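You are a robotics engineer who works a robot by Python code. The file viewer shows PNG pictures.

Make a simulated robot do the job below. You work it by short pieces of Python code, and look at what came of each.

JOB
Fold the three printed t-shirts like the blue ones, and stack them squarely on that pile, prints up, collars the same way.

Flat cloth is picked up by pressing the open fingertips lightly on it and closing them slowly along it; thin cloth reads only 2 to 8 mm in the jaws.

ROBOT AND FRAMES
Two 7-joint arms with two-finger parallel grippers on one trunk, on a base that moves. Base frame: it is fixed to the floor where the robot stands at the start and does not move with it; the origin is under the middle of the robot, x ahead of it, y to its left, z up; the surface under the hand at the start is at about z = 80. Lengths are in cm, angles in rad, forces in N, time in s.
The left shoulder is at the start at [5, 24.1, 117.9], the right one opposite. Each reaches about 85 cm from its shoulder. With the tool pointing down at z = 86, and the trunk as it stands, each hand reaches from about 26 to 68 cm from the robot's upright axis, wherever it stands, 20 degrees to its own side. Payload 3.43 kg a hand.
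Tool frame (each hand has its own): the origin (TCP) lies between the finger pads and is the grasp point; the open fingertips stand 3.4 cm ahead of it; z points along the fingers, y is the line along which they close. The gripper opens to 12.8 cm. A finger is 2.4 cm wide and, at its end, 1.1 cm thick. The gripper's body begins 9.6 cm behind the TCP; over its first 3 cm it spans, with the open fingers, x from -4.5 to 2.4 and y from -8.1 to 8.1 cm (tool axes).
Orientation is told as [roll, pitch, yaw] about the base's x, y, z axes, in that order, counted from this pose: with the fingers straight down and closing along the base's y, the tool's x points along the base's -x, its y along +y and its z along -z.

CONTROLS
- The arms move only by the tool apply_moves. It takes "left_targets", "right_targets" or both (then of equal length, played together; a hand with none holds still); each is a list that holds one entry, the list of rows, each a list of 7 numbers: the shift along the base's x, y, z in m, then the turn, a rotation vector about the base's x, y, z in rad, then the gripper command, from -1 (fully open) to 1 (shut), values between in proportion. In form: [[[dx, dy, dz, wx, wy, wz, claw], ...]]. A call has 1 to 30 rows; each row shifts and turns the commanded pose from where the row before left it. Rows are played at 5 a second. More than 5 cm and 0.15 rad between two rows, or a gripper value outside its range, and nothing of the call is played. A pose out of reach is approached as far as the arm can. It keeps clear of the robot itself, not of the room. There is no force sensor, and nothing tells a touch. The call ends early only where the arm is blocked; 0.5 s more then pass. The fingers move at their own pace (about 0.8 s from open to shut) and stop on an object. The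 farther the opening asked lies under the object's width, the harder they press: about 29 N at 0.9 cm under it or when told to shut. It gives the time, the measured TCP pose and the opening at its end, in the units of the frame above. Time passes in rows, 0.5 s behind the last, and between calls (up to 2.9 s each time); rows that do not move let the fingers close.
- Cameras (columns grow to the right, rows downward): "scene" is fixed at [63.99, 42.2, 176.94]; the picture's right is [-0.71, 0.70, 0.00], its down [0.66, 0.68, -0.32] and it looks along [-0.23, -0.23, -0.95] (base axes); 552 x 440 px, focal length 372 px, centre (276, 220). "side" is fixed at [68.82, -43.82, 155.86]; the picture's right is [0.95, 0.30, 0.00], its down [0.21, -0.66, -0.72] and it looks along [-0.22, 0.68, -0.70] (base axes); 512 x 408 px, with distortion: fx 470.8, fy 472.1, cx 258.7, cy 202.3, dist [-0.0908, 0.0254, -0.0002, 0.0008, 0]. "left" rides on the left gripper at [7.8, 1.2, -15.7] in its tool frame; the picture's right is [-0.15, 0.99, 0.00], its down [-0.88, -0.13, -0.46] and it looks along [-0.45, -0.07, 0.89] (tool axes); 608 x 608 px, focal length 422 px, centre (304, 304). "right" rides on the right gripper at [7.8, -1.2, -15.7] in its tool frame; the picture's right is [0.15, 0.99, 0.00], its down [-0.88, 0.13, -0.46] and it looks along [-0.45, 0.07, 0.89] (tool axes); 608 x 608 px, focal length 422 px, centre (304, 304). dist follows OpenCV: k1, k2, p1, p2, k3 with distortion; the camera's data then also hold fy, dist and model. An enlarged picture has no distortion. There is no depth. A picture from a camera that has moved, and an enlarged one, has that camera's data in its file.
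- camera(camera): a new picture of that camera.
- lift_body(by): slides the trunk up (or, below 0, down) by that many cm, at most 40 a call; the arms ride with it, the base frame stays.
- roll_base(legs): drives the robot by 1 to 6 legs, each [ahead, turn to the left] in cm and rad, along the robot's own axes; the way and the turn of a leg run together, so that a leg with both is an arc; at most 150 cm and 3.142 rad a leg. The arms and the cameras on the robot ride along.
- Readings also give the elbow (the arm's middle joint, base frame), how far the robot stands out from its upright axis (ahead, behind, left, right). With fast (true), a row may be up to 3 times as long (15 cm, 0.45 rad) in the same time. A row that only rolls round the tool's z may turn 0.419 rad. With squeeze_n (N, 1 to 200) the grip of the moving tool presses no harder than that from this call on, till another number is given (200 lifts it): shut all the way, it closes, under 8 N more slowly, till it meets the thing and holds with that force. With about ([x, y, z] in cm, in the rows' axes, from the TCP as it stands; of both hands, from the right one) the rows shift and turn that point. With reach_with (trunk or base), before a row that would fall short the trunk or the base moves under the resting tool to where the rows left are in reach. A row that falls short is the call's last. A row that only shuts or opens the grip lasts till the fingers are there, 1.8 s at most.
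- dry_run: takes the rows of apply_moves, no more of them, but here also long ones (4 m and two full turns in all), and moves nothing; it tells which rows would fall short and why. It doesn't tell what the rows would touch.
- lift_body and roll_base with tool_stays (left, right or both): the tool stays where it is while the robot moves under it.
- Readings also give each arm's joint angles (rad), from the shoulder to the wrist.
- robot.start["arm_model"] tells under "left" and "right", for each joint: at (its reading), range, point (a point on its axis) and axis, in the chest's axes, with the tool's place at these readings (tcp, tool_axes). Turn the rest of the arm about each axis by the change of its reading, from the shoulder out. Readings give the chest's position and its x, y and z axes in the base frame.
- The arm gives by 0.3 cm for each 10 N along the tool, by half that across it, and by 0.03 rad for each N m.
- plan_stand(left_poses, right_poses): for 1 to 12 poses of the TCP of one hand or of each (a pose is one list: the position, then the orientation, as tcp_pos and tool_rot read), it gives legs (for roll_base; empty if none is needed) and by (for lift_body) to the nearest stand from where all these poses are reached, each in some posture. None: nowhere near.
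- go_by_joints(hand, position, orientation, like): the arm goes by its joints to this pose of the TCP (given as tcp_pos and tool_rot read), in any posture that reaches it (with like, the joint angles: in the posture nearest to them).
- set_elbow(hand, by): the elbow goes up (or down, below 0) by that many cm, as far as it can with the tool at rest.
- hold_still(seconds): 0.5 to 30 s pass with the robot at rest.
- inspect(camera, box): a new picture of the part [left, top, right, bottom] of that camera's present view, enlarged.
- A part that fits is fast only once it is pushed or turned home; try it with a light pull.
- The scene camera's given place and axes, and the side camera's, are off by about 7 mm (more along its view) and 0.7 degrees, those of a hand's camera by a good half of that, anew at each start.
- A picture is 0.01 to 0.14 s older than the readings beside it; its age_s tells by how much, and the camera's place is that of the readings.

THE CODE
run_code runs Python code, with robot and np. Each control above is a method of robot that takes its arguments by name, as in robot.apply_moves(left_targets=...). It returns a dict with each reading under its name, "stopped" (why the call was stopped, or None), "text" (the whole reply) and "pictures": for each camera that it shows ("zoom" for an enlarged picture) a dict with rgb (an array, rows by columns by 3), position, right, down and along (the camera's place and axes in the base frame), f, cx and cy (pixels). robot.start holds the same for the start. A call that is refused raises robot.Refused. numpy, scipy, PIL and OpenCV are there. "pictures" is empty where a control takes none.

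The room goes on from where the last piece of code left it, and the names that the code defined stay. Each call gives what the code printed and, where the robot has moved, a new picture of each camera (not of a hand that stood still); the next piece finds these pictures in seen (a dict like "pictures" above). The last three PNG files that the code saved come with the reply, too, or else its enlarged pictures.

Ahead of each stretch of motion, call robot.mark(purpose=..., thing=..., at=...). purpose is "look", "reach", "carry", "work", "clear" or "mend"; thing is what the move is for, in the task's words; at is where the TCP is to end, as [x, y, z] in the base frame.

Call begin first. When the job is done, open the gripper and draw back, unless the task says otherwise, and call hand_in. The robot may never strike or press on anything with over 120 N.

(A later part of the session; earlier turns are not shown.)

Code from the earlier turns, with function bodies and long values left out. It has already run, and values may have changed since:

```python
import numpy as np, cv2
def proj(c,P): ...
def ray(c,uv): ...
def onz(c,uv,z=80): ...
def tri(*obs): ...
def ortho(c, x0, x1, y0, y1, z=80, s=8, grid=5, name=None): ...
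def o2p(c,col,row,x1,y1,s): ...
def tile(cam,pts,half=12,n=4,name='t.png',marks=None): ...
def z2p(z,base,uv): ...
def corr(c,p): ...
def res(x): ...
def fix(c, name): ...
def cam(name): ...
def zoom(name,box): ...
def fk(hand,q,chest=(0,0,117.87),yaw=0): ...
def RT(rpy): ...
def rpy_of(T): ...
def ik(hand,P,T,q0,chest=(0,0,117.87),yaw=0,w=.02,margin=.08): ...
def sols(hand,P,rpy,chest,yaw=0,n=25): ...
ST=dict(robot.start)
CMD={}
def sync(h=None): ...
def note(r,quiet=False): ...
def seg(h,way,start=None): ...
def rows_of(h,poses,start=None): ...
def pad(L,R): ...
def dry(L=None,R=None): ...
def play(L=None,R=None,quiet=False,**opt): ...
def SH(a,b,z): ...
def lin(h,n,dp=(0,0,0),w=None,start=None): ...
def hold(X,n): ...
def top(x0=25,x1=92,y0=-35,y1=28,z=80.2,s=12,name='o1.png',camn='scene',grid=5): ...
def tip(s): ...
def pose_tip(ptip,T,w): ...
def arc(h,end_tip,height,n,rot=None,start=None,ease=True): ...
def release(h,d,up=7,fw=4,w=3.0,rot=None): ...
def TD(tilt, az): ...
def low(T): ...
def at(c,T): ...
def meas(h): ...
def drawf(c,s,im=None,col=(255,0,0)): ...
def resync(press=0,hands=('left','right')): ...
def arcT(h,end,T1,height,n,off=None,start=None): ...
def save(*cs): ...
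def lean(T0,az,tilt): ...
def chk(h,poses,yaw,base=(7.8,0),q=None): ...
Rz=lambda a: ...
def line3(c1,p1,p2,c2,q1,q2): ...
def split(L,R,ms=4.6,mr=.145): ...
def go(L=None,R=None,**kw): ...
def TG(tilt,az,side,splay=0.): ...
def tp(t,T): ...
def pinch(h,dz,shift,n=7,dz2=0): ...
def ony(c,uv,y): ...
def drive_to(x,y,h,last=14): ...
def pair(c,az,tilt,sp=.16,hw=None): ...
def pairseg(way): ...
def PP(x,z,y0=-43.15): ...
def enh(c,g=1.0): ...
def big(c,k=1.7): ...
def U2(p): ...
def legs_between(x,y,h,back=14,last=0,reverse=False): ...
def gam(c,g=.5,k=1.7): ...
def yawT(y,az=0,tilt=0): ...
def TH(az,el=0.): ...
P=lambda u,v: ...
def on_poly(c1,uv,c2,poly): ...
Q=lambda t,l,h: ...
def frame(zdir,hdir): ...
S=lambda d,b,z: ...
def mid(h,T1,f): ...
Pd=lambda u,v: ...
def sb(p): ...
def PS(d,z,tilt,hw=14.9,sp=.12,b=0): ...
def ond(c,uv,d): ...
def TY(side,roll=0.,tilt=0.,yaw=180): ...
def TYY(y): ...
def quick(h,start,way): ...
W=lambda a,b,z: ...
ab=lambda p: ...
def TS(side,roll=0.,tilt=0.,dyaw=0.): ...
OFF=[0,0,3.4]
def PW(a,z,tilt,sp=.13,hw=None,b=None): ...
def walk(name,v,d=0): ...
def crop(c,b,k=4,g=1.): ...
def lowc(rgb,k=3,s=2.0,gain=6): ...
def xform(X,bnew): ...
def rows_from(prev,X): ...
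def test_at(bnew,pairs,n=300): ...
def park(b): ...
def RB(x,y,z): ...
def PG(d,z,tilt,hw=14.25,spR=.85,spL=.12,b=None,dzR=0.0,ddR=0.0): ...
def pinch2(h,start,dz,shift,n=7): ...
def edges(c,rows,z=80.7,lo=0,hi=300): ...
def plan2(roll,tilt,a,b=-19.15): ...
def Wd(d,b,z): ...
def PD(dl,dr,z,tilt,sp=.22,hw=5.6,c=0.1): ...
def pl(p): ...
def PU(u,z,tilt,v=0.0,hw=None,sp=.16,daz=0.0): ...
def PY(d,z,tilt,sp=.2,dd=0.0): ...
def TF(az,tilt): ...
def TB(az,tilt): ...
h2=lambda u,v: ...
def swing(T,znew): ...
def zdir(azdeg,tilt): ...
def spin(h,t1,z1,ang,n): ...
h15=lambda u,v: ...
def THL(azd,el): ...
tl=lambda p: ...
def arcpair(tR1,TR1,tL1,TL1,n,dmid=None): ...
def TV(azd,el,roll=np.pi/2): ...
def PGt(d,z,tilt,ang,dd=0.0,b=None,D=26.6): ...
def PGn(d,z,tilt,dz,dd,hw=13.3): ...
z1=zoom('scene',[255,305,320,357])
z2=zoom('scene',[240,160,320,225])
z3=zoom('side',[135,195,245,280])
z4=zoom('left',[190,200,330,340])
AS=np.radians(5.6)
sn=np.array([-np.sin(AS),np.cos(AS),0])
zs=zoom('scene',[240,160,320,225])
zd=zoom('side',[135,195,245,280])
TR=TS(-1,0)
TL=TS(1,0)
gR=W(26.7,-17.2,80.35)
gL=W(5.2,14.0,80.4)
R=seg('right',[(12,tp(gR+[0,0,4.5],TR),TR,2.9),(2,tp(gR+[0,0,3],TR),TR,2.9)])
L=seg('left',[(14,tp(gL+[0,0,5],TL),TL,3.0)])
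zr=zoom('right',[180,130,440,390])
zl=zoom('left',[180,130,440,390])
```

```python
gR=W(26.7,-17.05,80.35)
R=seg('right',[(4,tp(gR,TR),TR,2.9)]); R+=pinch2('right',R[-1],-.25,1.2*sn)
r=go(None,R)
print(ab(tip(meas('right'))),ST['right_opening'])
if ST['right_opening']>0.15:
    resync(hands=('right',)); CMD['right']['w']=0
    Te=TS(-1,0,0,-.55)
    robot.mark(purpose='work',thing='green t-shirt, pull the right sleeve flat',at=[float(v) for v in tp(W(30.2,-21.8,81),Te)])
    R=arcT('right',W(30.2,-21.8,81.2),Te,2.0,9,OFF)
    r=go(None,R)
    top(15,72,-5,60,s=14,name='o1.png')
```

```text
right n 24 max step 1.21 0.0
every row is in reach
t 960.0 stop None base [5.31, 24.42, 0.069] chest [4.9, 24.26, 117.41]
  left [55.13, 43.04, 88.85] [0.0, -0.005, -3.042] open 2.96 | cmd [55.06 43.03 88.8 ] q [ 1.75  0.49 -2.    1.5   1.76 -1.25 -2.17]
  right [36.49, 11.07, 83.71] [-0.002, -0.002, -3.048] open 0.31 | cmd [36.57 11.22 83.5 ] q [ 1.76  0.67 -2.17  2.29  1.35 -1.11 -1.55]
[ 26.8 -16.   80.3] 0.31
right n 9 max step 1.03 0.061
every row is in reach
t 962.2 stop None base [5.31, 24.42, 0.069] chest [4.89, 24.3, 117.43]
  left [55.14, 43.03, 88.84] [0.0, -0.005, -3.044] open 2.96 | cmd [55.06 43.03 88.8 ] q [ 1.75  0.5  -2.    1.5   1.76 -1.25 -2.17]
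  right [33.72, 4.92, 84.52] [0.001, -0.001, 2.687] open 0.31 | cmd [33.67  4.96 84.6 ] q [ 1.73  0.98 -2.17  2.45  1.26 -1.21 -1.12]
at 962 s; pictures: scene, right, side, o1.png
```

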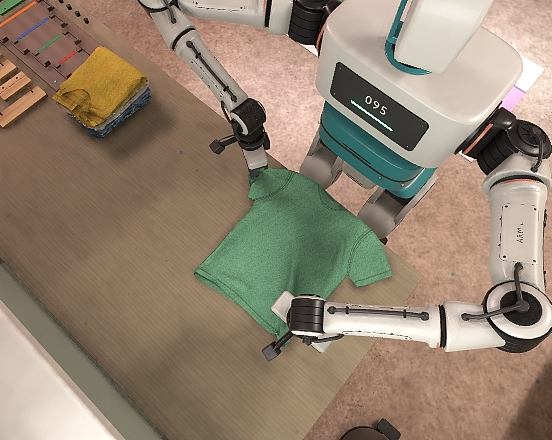

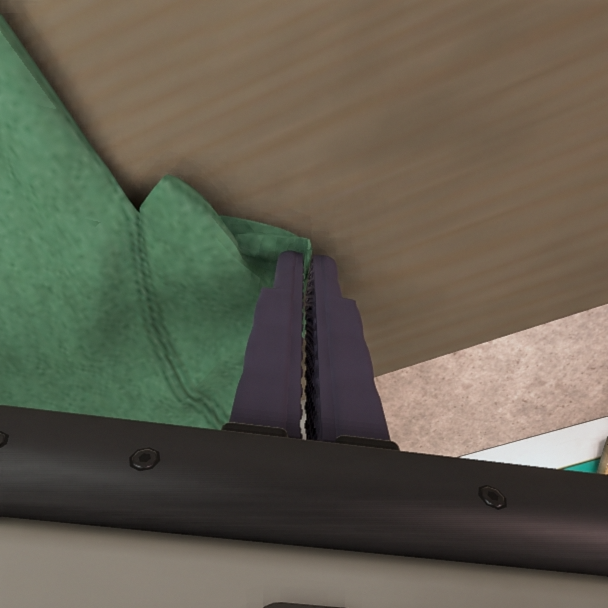

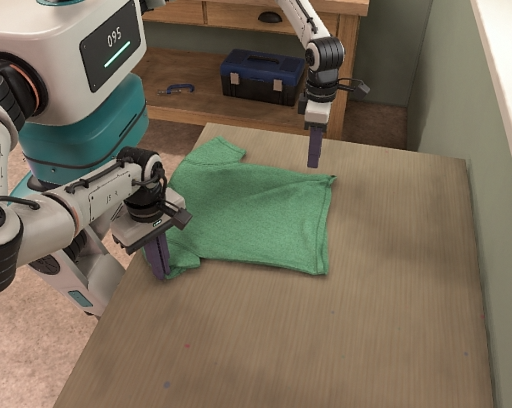

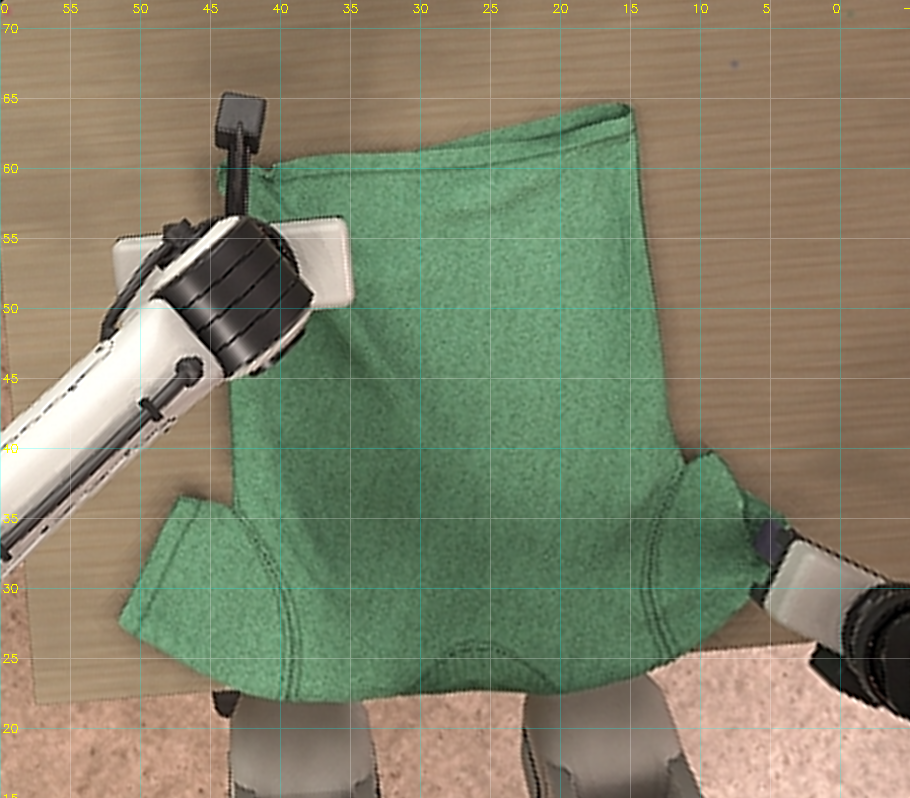

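```python
robot.mark(purpose='clear',thing='green t-shirt, right sleeve',at=[float(v) for v in tp(W(29,-20,88),Te)])
ey=-Te[:,1] if (Te[:,1]@sn)>0 else Te[:,1]
p=tip(CMD['right'])
R=seg('right',[(3,tp(p+[0,0,-.3],Te),Te,2.8),(3,tp(p+3.0*ey+[0,0,-.35],Te),Te,3.0),(4,tp(p+2.0*ey+[1.5,0,7],Te),Te,3.9)])
r=go(None,R)
top(15,72,-5,60,s=14,name='o1.png')
def planL(a,b,roll,tilt,w=4.0):
    T=TS(1,roll,tilt); g=W(a,b,80.45+w/2*abs(roll)); T0=TS(1,0)
    R=seg('right',[(7,tp(W(27,-2,91),T0),T0,w),(6,tp(W(a-1,b-6,89),T),T,w),(3,tp(g+[0,0,4],T),T,w)])
    R2=seg('right',[(3,tp(g+[0,0,-.4],T),T,w)],start=R[-1])
    return R,R2,T,g
for a,b,roll,tilt in [(31.7,23.6,-.1,-.12),(31.7,23.6,-.25,-.12),(31.7,23.6,-.25,-.3),(34,20,-.15,-.2),(34,20,-.25,-.3)]:
    R,R2,T,g=planL(a,b,roll,tilt); print(a,b,roll,tilt); dry(*split(None,R+R2))
```

```text
right n 10 max step 2.96 0.0
every row is in reach
t 964.9 stop None base [5.31, 24.42, 0.069] chest [4.9, 24.31, 117.43]
  left [55.14, 43.04, 88.83] [0.0, -0.005, -3.044] open 2.96 | cmd [55.06 43.03 88.8 ] q [ 1.75  0.5  -2.    1.5   1.76 -1.25 -2.17]
  right [34.13, 3.26, 91.52] [0.003, -0.001, 2.687] open 3.96 | cmd [34.3   3.16 91.6 ] q [ 1.92  1.12 -2.05  2.5   1.53 -1.36 -1.26]
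31.7 23.6 -0.1 -0.12
right n 19 max step 3.56 0.079
right hand would fall short: row 14, 15, 16 (row 14: the arm would meet the robot's body; short by 1.6 cm and 0.0 rad; no clear posture reaches the last pose from here; it does with the tool turned by [0.524, 0.052, -0.07] rad about the base axes; with reach_with the robot looks for a place from which the rows are in reach)
31.7 23.6 -0.25 -0.12
right n 19 max step 3.45 0.079
right hand would fall short: row 16 (row 16: the arm would meet the robot's body; short by 2.0 cm and 0.0 rad; no clear posture reaches the last pose from here; it does with the tool turned by [0.262, 0.017, -0.035] rad about the base axes; with reach_with the robot looks for a place from which the rows are in reach)
31.7 23.6 -0.25 -0.3
right n 19 max step 3.43 0.079
right hand would fall short: row 16, 19 (row 16: the arm would meet the robot's body; short by 1.2 cm and 0.0 rad; no clear posture reaches the last pose from here; it does with the tool turned by [0.244, 0.017, -0.07] rad about the base axes; with reach_with the robot looks for a place from which the rows are in reach)
34 20 -0.15 -0.2
right n 19 max step 3.5 0.079
right hand would fall short: row 16 (row 16: the arm would meet the robot's body; short by 0.9 cm and 0.0 rad; no clear posture reaches the last pose from here; it does with the tool turned by [0.262, 0.017, -0.052] rad about the base axes; with reach_with the robot looks for a place from which the rows are in reach)
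34 20 -0.25 -0.3
right n 19 max step 3.53 0.079
every row is in reach
at 965 s; pictures: scene, right, side, o1.png
```

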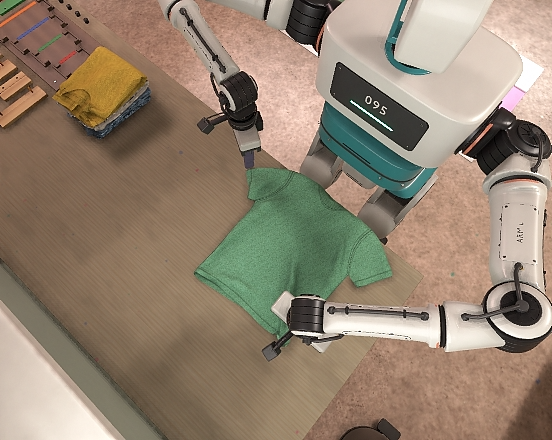

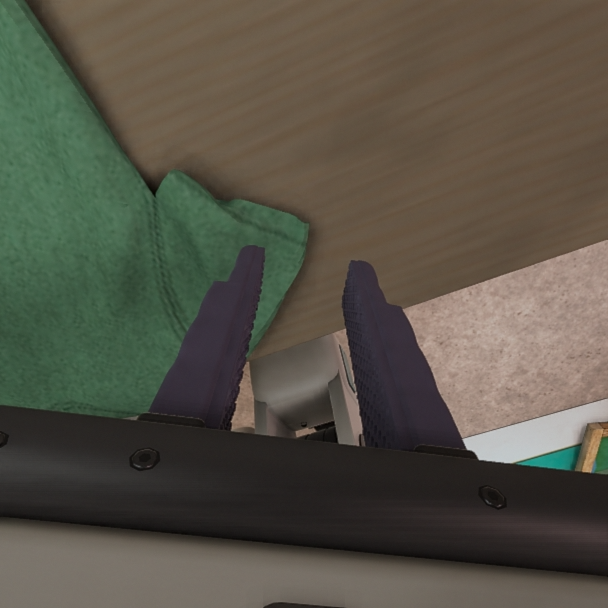

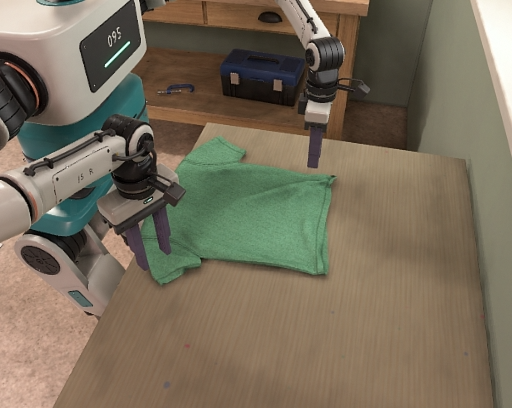

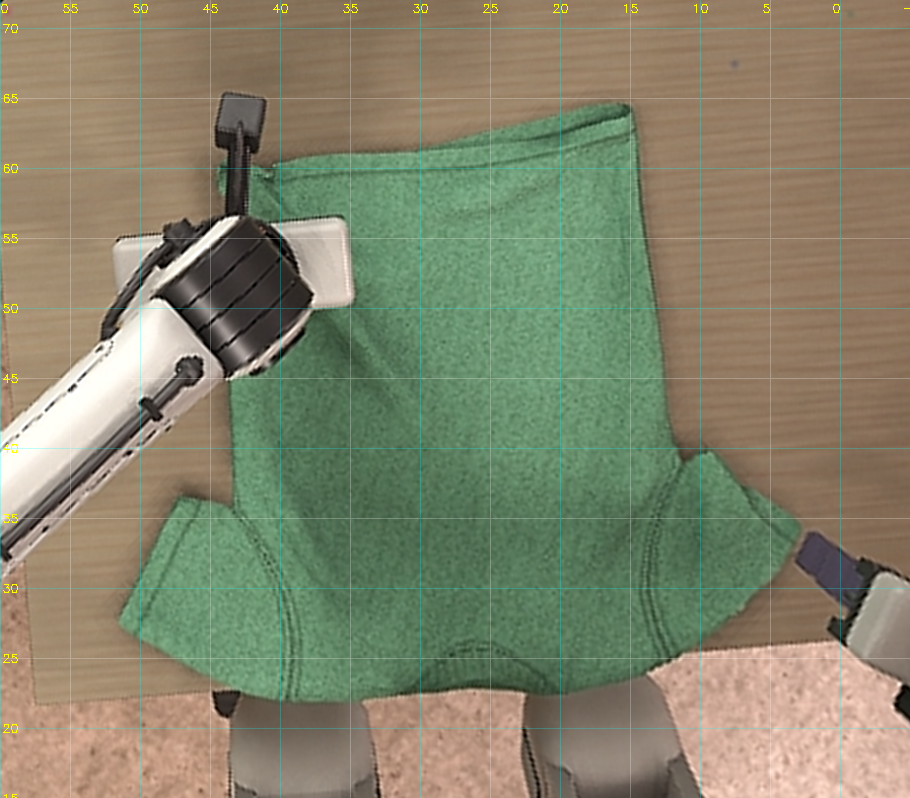

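```python
bx,by,bh=ST['robot x, y, heading']
def tb(h,X,back):
    bn=[bx-back*np.cos(bh),by-back*np.sin(bh),bh]
    Xn=xform(X,bn)
    t=robot.dry_run(**{h+'_targets':[rows_from(meas(h),Xn)]})['text']; return t[:110]
for back in (3,5,7):
    for a,b,roll,tilt in [(31.7,23.6,-.08,-.1),(31.7,23.6,-.08,-.3),(33.5,21.3,-.08,-.2)]:
        R,R2,T,g=planL(a,b,roll,tilt); print(back,a,b,roll,tilt,tb('right',(R+R2)[::2],back))
```

```text
3 31.7 23.6 -0.08 -0.1 right hand would fall short: row 8, 9, 10 (row 8: the arm would meet the robot's body; short by 4.1 cm and 0.0
3 31.7 23.6 -0.08 -0.3 right hand would fall short: row 8, 9, 10 (row 8: the arm would meet the robot's body; short by 4.0 cm and 0.0
3 33.5 21.3 -0.08 -0.2 right hand would fall short: row 8, 9, 10 (row 8: the arm would meet the robot's body; short by 1.2 cm and 0.0
5 31.7 23.6 -0.08 -0.1 right hand would fall short: row 8, 9, 10 (row 8: the arm would meet the robot's body; short by 3.9 cm and 0.0
5 31.7 23.6 -0.08 -0.3 right hand would fall short: row 8, 9, 10 (row 8: the arm would meet the robot's body; short by 4.2 cm and 0.0
5 33.5 21.3 -0.08 -0.2 right hand would fall short: row 8, 9, 10 (row 8: the arm would meet the robot's body; short by 1.3 cm and 0.0
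7 31.7 23.6 -0.08 -0.1 right hand would fall short: row 8, 9, 10 (row 8: the arm would meet the robot's body; short by 4.0 cm and 0.0
7 31.7 23.6 -0.08 -0.3 right hand would fall short: row 6, 7, 8, 9, 10 (row 6: the arm would meet the other arm; short by 0.4 cm and 
7 33.5 21.3 -0.08 -0.2 right hand would fall short: row 8, 9, 10 (row 8: the arm would meet the robot's body; short by 1.3 cm and 0.0
at 965 s; pictures: scene, side
```

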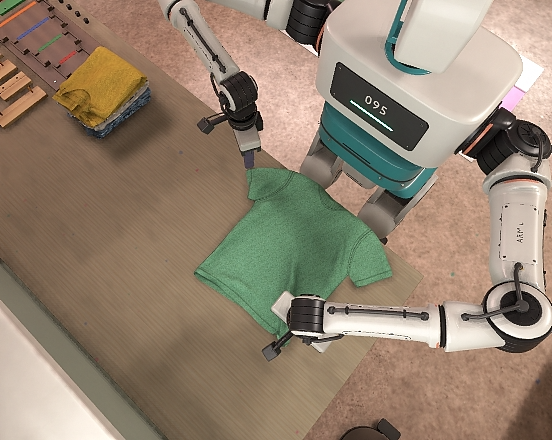

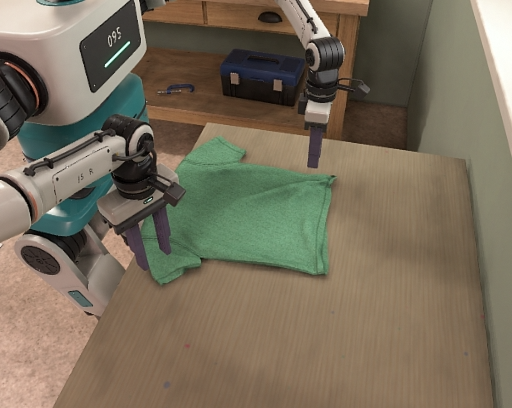

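```python
for a,b,roll,tilt in [(35.0,19.2,-.08,-.2),(35.0,19.2,-.12,-.25),(35.0,19.2,-.12,-.35),(35.2,18.6,-.1,-.25),(35,19.2,-.17,-.3)]:
    R,R2,T,g=planL(a,b,roll,tilt); print(a,b,roll,tilt,sb(g)); dry(*split(None,R+R2))
```

```text
35.0 19.2 -0.08 -0.2 [ 2.2 43.2 80.6]
right n 19 max step 3.55 0.079
right hand would fall short: row 16 (row 16: the arm would meet the robot's body; short by 2.5 cm and 0.0 rad; no clear posture reaches the last pose from here; it does with the tool turned by [0.262, 0.017, -0.052] rad about the base axes; with reach_with the robot looks for a place from which the rows are in reach)
35.0 19.2 -0.12 -0.25 [ 2.2 43.2 80.7]
right n 19 max step 3.56 0.079
right hand would fall short: row 17, 18, 19 (row 17: the arm would meet the robot's body; short by 0.7 cm and 0.0 rad; no clear posture reaches the last pose from here; it does with the tool turned by [0.244, 0.017, -0.07] rad about the base axes; with reach_with the robot looks for a place from which the rows are in reach)
35.0 19.2 -0.12 -0.35 [ 2.2 43.2 80.7]
right n 19 max step 3.56 0.079
right hand would fall short: row 19 (row 19: the arm would meet the robot's body; short by 1.5 cm and 0.0 rad; the last pose is in reach with the trunk moved by -5.0 cm; with reach_with the robot looks for a place from which the rows are in reach)
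35.2 18.6 -0.1 -0.25 [ 2.  42.6 80.6]
right n 19 max step 3.6 0.079
right hand would fall short: row 18, 19 (row 18: the arm would meet the robot's body; short by 1.4 cm and 0.0 rad; no clear posture reaches the last pose from here; it does with the tool turned by [0.244, 0.017, -0.07] rad about the base axes; with reach_with the robot looks for a place from which the rows are in reach)
35 19.2 -0.17 -0.3 [ 2.2 43.2 80.8]
right n 19 max step 3.57 0.079
every row is in reach
at 965 s; pictures: scene, side
```

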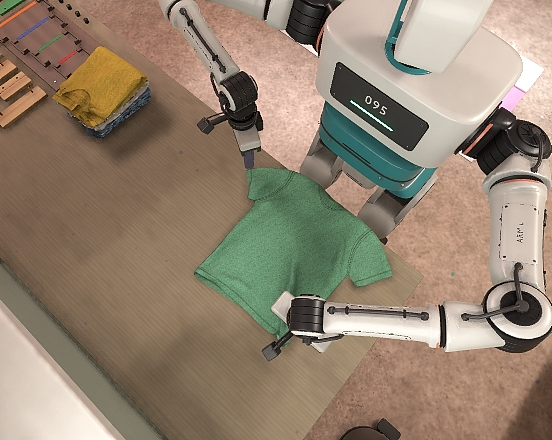

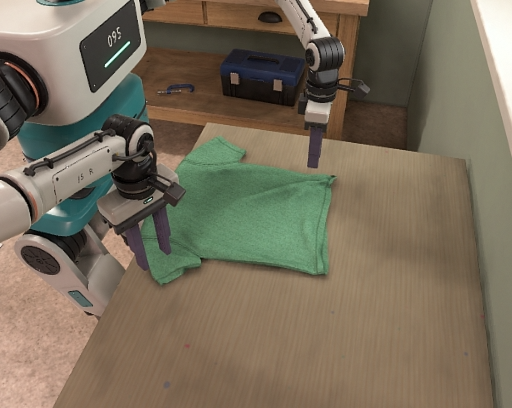

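```python
def tz(h,X,dz):
    Xn=[dict(p=s['p']+[0,0,-dz],T=s['T'],w=s['w']) for s in X]
    return robot.dry_run(**{h+'_targets':[rows_from(meas(h),Xn)]})['text'][:105]
for dz in (-6,-12,6):
    for a,b,roll,tilt in [(35.0,19.2,-.05,-.1),(35.0,19.2,-.1,-.15),(31.7,23.6,-.1,-.15)]:
        R,R2,T,g=planL(a,b,roll,tilt); print(dz,a,b,roll,tilt,tz('right',(R+R2)[::2],dz))
```

```text
-6 35.0 19.2 -0.05 -0.1 right hand would fall short: row 8, 9, 10 (row 8: the arm would meet the robot's body; short by 1.6 cm an
-6 35.0 19.2 -0.1 -0.15 right hand would fall short: row 9, 10 (row 9: the arm would meet the robot's body; short by 2.6 cm and 0
-6 31.7 23.6 -0.1 -0.15 right hand would fall short: row 8, 9, 10 (row 8: the arm would meet the robot's body; short by 3.7 cm an
-12 35.0 19.2 -0.05 -0.1 right hand would fall short: row 8, 9, 10 (row 8: the arm would meet the robot's body; short by 1.6 cm an
-12 35.0 19.2 -0.1 -0.15 right hand would fall short: row 9, 10 (row 9: the arm would meet the robot's body; short by 2.7 cm and 0
-12 31.7 23.6 -0.1 -0.15 right hand would fall short: row 8, 9, 10 (row 8: the arm would meet the robot's body; short by 4.0 cm an
6 35.0 19.2 -0.05 -0.1 right hand would fall short: row 8, 9, 10 (row 8: the arm would meet the robot's body; short by 1.7 cm an
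6 35.0 19.2 -0.1 -0.15 right hand would fall short: row 9, 10 (row 9: the arm would meet the robot's body; short by 3.4 cm and 0
6 31.7 23.6 -0.1 -0.15 right hand would fall short: row 8, 9, 10 (row 8: the arm would meet the robot's body; short by 3.9 cm an
at 965 s; pictures: scene, side
```

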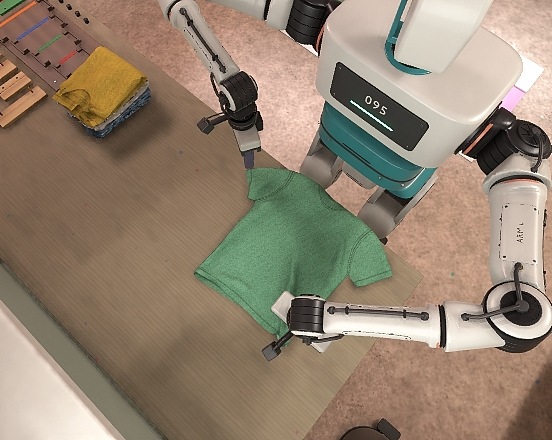

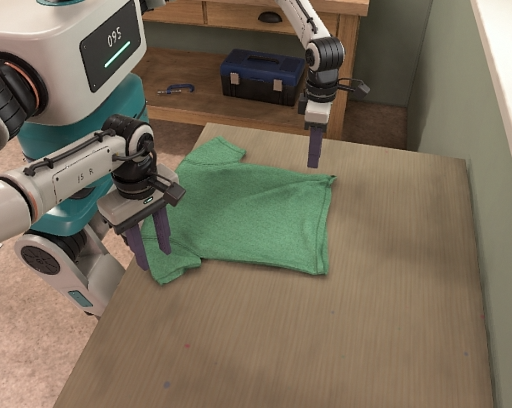

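```python
R,R2,TRs,gR=planL(35,19.2,-.17,-.3,3.8); gR[2]=81.0
robot.mark(purpose='reach',thing='green t-shirt, left side',at=[float(v) for v in tp(gR,TRs)])
L=seg('left',[(10,None,None,3.0),(6,tp(gL+[0,0,3.5],TL),TL,3.0)])
r=go(L,R)
zr=zoom('right',[180,130,440,390]); zl=zoom('left',[180,130,440,390])
save(drawf(zr,dict(p=tp(gR,TRs),T=TRs,w=3.8)),drawf(zl,dict(p=tp(gL,TL),T=TL,w=3.0)))
```

```text
left n 16 max step 0.35 0.0
right n 16 max step 3.57 0.079
every row is in reach
t 968.6 stop None base [5.31, 24.42, 0.069] chest [4.9, 24.25, 117.16]
  left [55.06, 43.04, 87.29] [0.0, -0.005, -3.042] open 2.96 | cmd [55.06 43.03 87.3 ] q [ 1.72  0.49 -2.    1.49  1.75 -1.23 -2.17]
  right [25.78, 44.96, 87.8] [-0.17, -0.302, -3.041] open 3.85 | cmd [25.94 44.82 87.97] q [ 1.54 -0.28 -1.77  1.52  1.83 -1.16 -1.43]
at 969 s; pictures: scene, right, left, side, p0.png, p1.png
```

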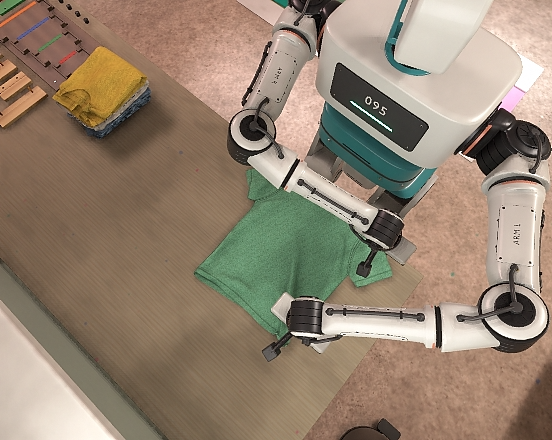

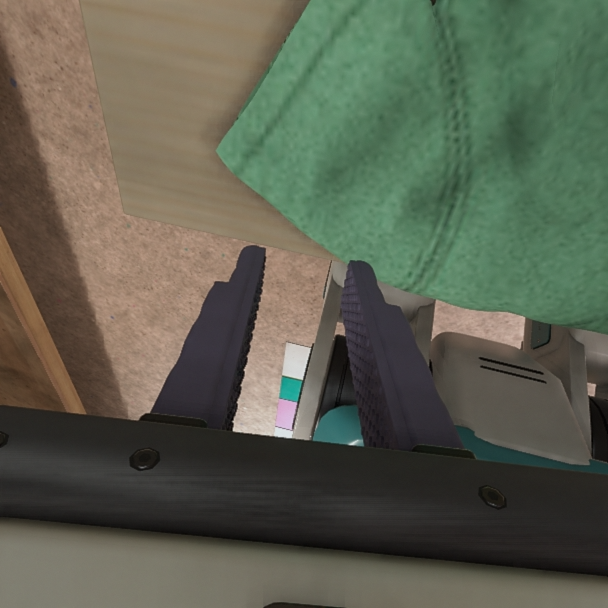

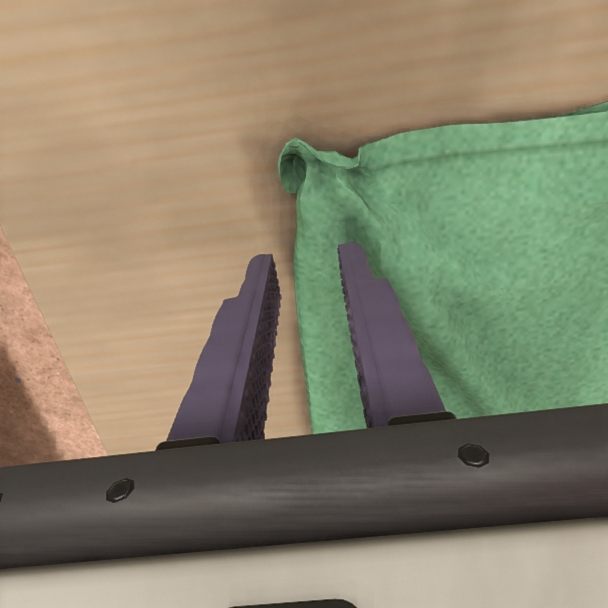

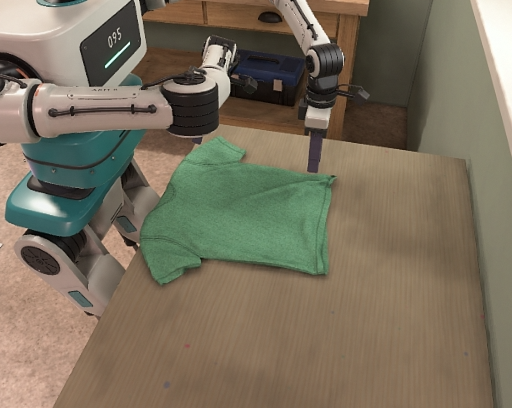

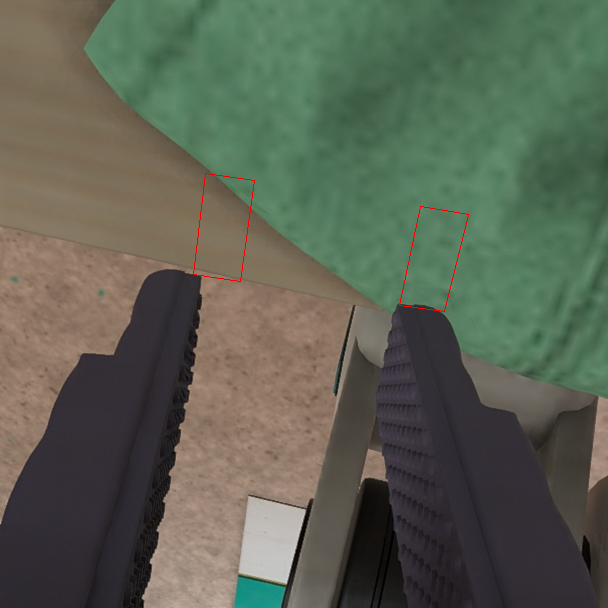

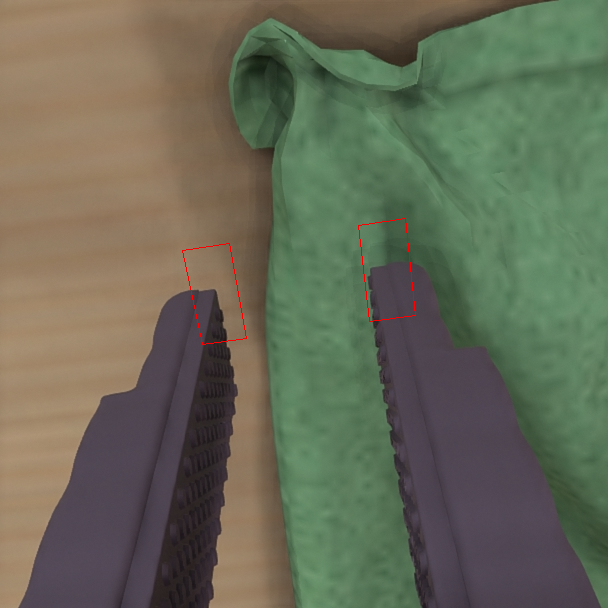

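```python
gR=W(34.6,19.2,81.0)
L=seg('left',[(4,tp(gL,TL),TL,3.0)]); R=seg('right',[(4,tp(gR,TRs),TRs,3.8)])
L+=pinch2('left',L[-1],-.3,-1.3*sn); R+=pinch2('right',R[-1],-.3,-1.6*sn+np.array([0,0,-.27]))
r=go(L,R)
print(ab(tip(meas('left'))),ab(tip(meas('right'))))
zr=zoom('right',[200,150,420,370]); zl=zoom('left',[200,150,420,370]); save(np.hstack([zl['rgb'],zr['rgb']]))
```

```text
left n 24 max step 1.31 0.0
right n 24 max step 1.65 0.0
every row is in reach
t 973.4 stop None base [5.31, 24.43, 0.069] chest [4.77, 24.39, 118.69]
  left [55.26, 41.89, 83.77] [0.006, 0.0, -3.043] open 0.3 | cmd [55.19 41.73 83.5 ] q [ 1.6   0.44 -2.    1.42  1.67 -1.17 -2.16]
  right [26.39, 43.41, 83.84] [-0.177, -0.301, -3.037] open 0.0 | cmd [26.49 43.26 83.63] q [ 1.45 -0.25 -1.87  1.52  1.75 -1.08 -1.46]
[ 5.1 12.8 80.4] [34.7 17.8 80.6]
at 974 s; pictures: scene, right, left, side, p0.png
```

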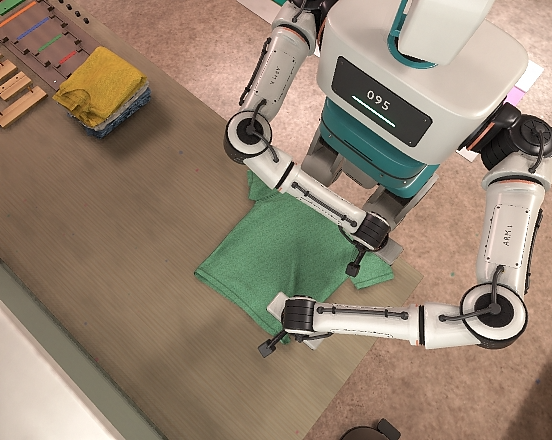

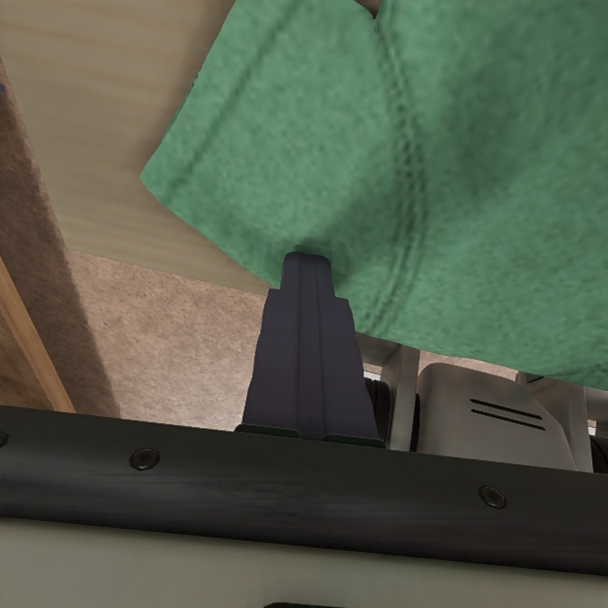

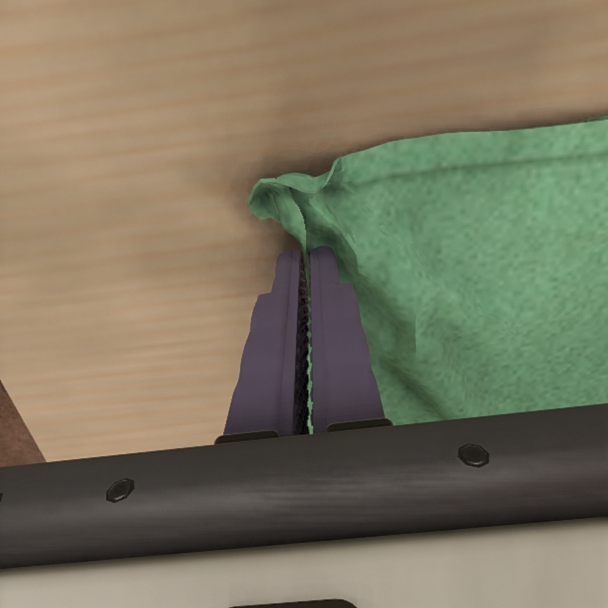

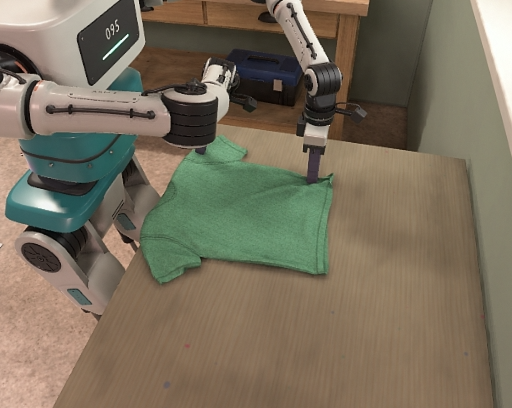

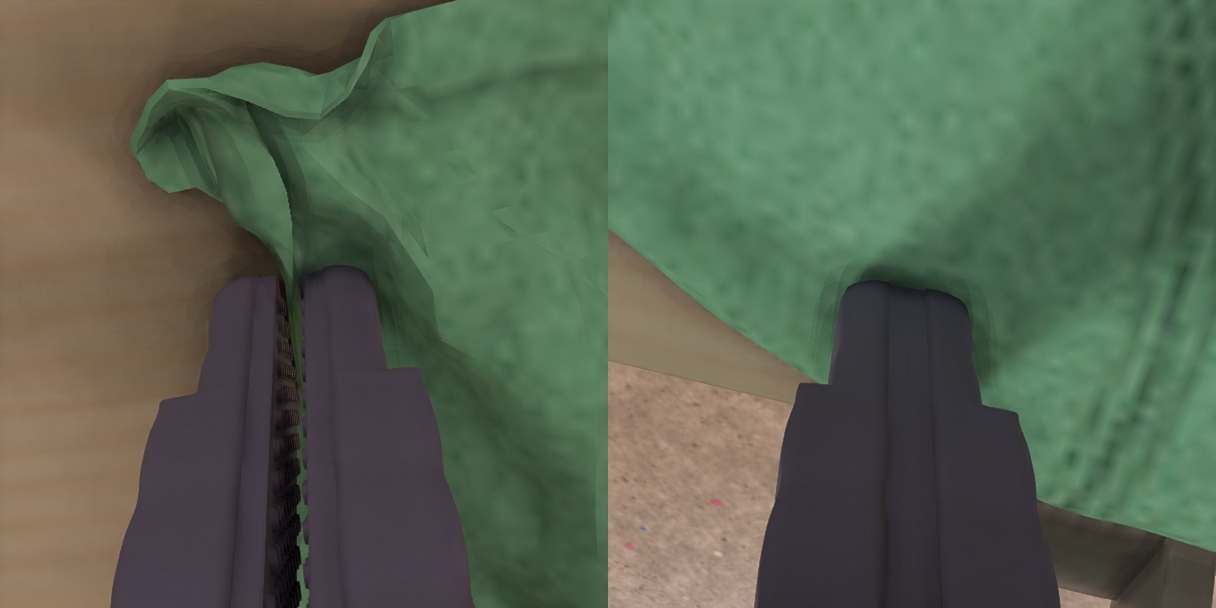

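```python
bx,by,bh=ST['robot x, y, heading']
T2=TS(1,0,-.05,.45); g2=W(34.3,20.1,80.4)
X=[dict(p=tp(g2+[0,0,3],T2),T=T2,w=3.6),dict(p=tp(g2-[0,0,.3],T2),T=T2,w=3.6)]
for back,turn in [(3.5,.14),(4.5,.2),(6,.26)]:
    bn=[bx-back*np.cos(bh+turn/2),by-back*np.sin(bh+turn/2),bh+turn]
    kw={'right_targets':[rows_from(meas('right'),xform(X,bn))],'left_targets':[rows_from(meas('left'),xform([dict(meas('left'),w=0)]*2,bn))]}
    print(back,turn,robot.dry_run(**kw)['text'][:200])
print({k:v for k,v in ST.items() if 'stands' in k or 'out' in k})
```

```text
3.5 0.14 right hand would fall short: row 1, 2 (row 1: the arm would meet the robot's body; short by 3.1 cm and 0.209 rad; no clear posture reaches the last pose from here; it does with the tool turned by [0.2
4.5 0.2 every row is in reach
6 0.26 left hand would fall short: row 1, 2 (row 1: the arm would meet the other arm; short by 2.7 cm and 0.035 rad; another posture of the arm reaches the last pose; with reach_with the robot looks for a pl
{'stands out': [61.5, 28.0, 43.0, 30.3], "right joints allow a turn about the tool's z of": [2.269, -1.571], "left joints allow a turn about the tool's z of": [0.698, -5.236], 'left hand out of reach, approached as far as the arm can': 'row 8 (row 8: joint 7 at its end (1 is at the shoulder); short by 0.3 cm and 0.0 rad)'}
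at 974 s; pictures: scene, side
```

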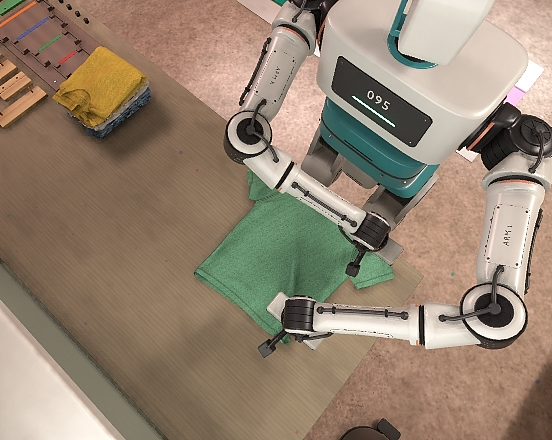

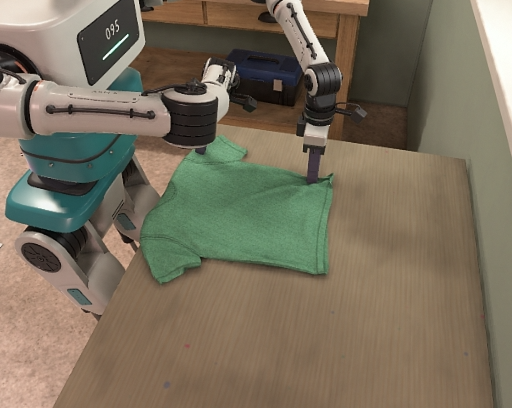

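```python
resync(); CMD['left']['w']=0
robot.mark(purpose='mend',thing='green t-shirt, left sleeve',at=[float(v) for v in tp(g2,T2)])
R=seg('right',[(4,tp(W(34.0,17.8,84),TRs),TRs,3.6)])
r=go(None,R)
r=note(robot.roll_base(legs=[[-4.5,.2]],tool_stays='both')); resync(); CMD['left']['w']=0
print(ab(tip(meas('left'))),ST['left_opening'])
R=seg('right',[(5,tp(g2+[0,0,2.5],T2),T2,3.6)])
r=go(None,R)
zr=zoom('right',[180,130,440,390])
save(drawf(zr,dict(p=tp(g2,T2),T=T2,w=3.6)))
```

```text
right n 4 max step 0.86 0.002
every row is in reach
t 975.0 stop None base [5.31, 24.42, 0.069] chest [4.8, 24.39, 118.68]
  left [55.28, 41.87, 83.76] [0.006, -0.002, -3.043] open 0.3 | cmd [55.26 41.89 83.77] q [ 1.6   0.44 -1.99  1.42  1.67 -1.17 -2.16]
  right [26.98, 43.27, 86.78] [-0.164, -0.299, -3.049] open 3.57 | cmd [27.07 43.52 87.2 ] q [ 1.49 -0.23 -1.82  1.54  1.78 -1.13 -1.45]
t 977.7 stop None base [0.22, 23.57, 0.27] chest [0.4, 23.58, 118.66]
  left [55.23, 41.88, 83.77] [0.005, -0.003, -3.041] open 0.31 | cmd [55.26 41.89 83.77] q [ 1.49 -0.   -1.9   0.79  1.75 -1.28 -2.53]
  right [26.96, 43.3, 86.78] [-0.161, -0.302, -3.048] open 3.57 | cmd [27.07 43.52 87.2 ] q [ 1.51 -0.01 -1.82  1.58  1.8  -1.12 -1.44]
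[ 5.2 12.8 80.4] 0.31
right n 5 max step 0.67 0.113
every row is in reach
t 979.2 stop None base [0.22, 23.56, 0.27] chest [0.45, 23.56, 118.66]
  left [55.24, 41.86, 83.81] [0.005, -0.005, -3.041] open 0.31 | cmd [55.23 41.88 83.77] q [ 1.49 -0.   -1.9   0.79  1.75 -1.28 -2.53]
  right [25.81, 46.45, 86.21] [0.004, -0.048, -2.59] open 3.57 | cmd [25.65 46.35 86.3 ] q [ 1.58 -0.31 -1.87  1.43  1.68 -1.29 -1.71]
at 979 s; pictures: scene, right, side, p0.png
```

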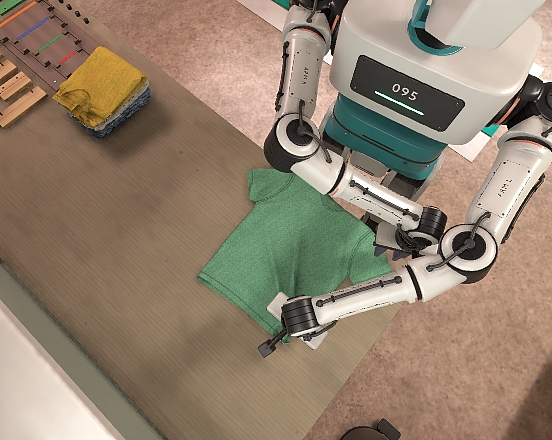

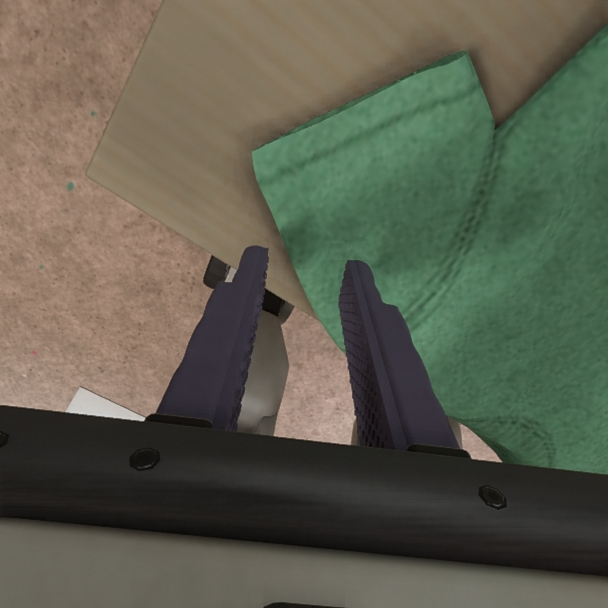

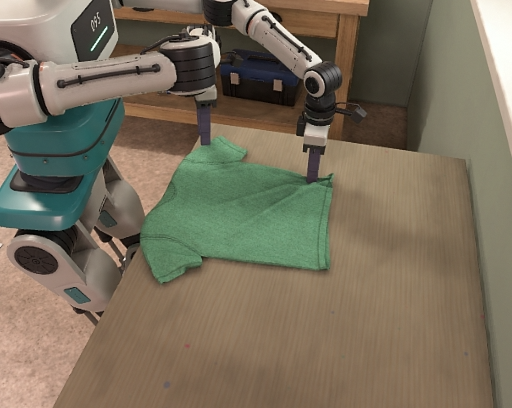

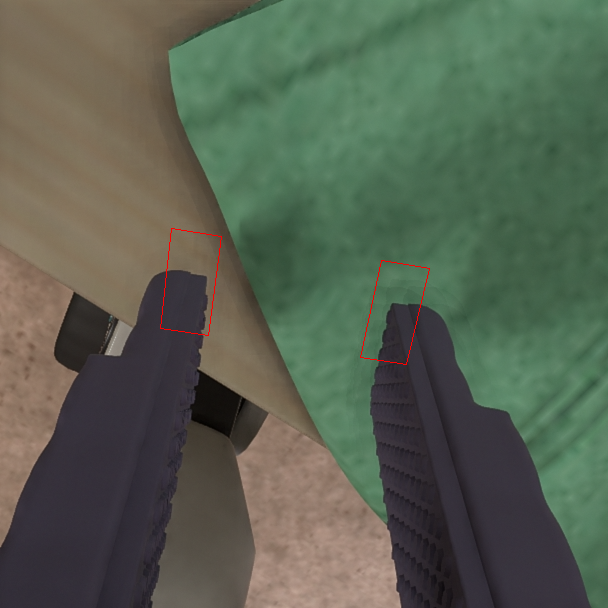

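```python
u=T2[:,1] if T2[:,1]@sn<0 else -T2[:,1]; u=np.array([u[0],u[1],0])
R=seg('right',[(3,tp(g2,T2),T2,3.6)]); R+=pinch2('right',R[-1],-.28,1.55*u)
r=go(None,R)
print(ab(tip(meas('right'))))
zr=zoom('right',[200,150,420,370]); save(zr)
top(15,72,-5,60,s=14,name='o1.png',camn='side')
```

```text
right n 23 max step 1.56 0.0
every row is in reach
t 983.8 stop None base [0.22, 23.56, 0.27] chest [0.46, 23.53, 118.02]
  left [55.28, 41.85, 83.73] [0.006, -0.005, -3.041] open 0.31 | cmd [55.23 41.88 83.77] q [ 1.5   0.   -1.9   0.8   1.76 -1.29 -2.53]
  right [26.49, 45.17, 83.71] [-0.002, -0.052, -2.592] open 0.26 | cmd [26.45 45.02 83.52] q [ 1.51 -0.25 -1.86  1.46  1.6  -1.3  -1.72]
[33.6 18.9 80.3]
at 984 s; pictures: scene, right, side, p0.png, o1.png
```

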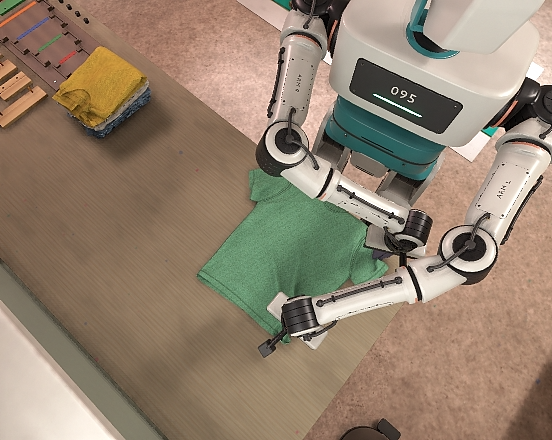

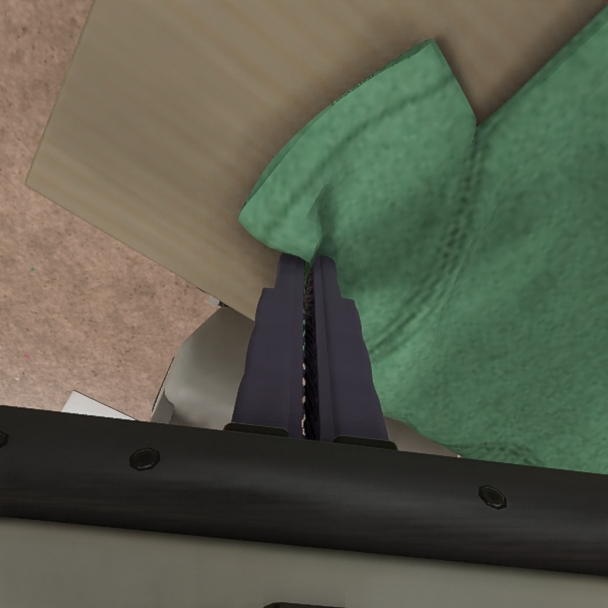

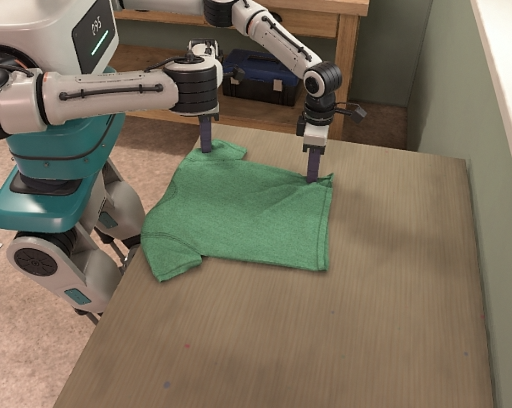

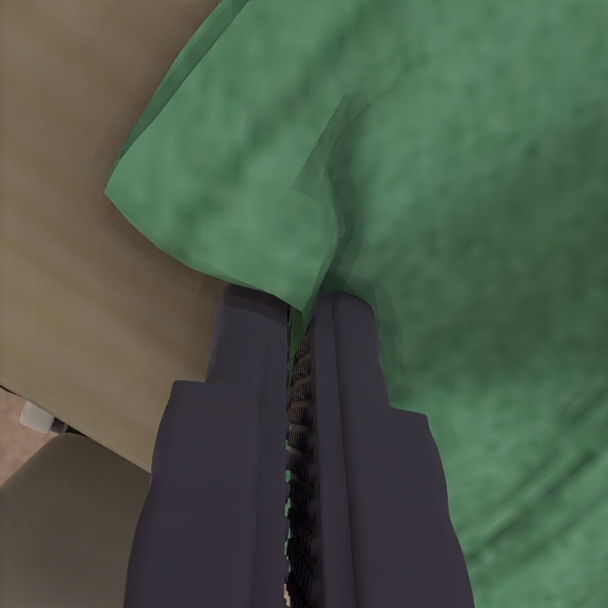

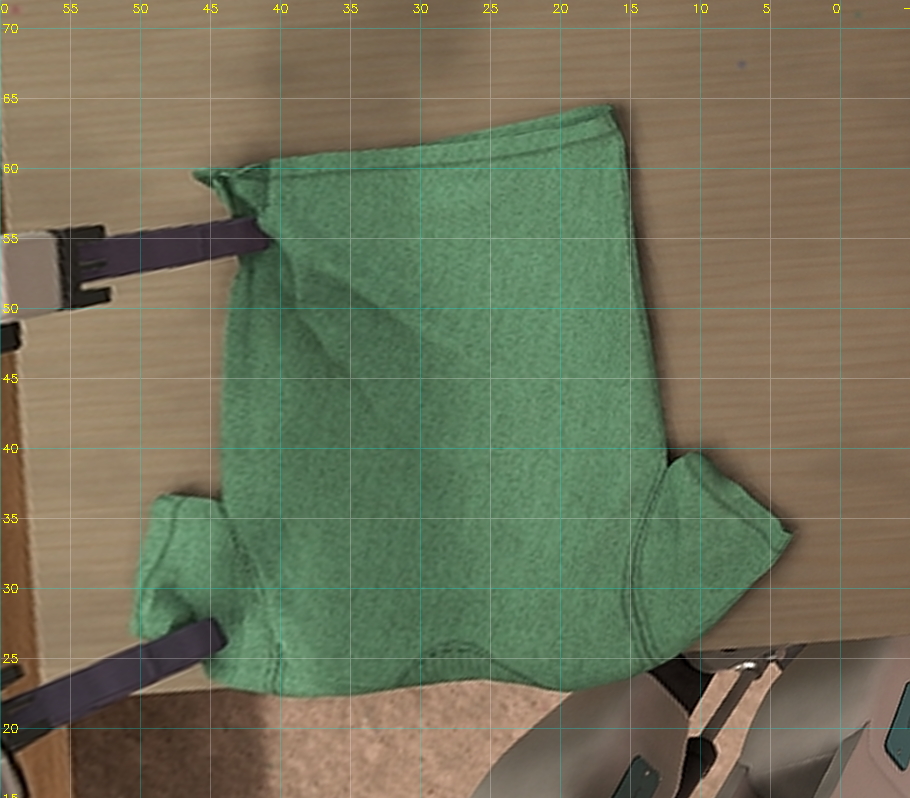

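```python
resync(); CMD['left']['w']=0; CMD['right']['w']=0
T1=TS(1,0); T1r=TS(1,0,0,-.3)
eL=W(5.2,4.8,81.7); eR=W(33.4,0.2,82.8)
robot.mark(purpose='work',thing='green t-shirt, fold the left side in',at=[float(v) for v in tp(eL,T1)])
L=arcT('left',eL,T1,3,14,OFF); R=arcT('right',eR,T1r,5.5,14,OFF)
r=go(L,R)
top(15,72,-5,60,80.6,s=14,name='o1.png'); top(15,72,-5,60,80.6,s=14,name='o2.png',camn='side')
```

```text
left n 14 max step 0.84 0.001
right n 14 max step 1.84 0.054
every row is in reach
t 987.1 stop None base [0.22, 23.56, 0.27] chest [0.44, 23.63, 118.19]
  left [55.83, 33.99, 85.07] [-0.003, 0.0, -3.041] open 0.31 | cmd [55.96 33.87 85.1 ] q [ 1.48 -0.22 -1.85  0.61  1.73 -1.35 -2.49]
  right [28.36, 26.56, 86.14] [0.002, 0.002, 2.939] open 0.26 | cmd [28.34 26.54 86.2 ] q [ 1.62  0.32 -1.93  2.2   1.4  -1.27 -0.77]
at 987 s; pictures: scene, right, left, side, o1.png, o2.png
```

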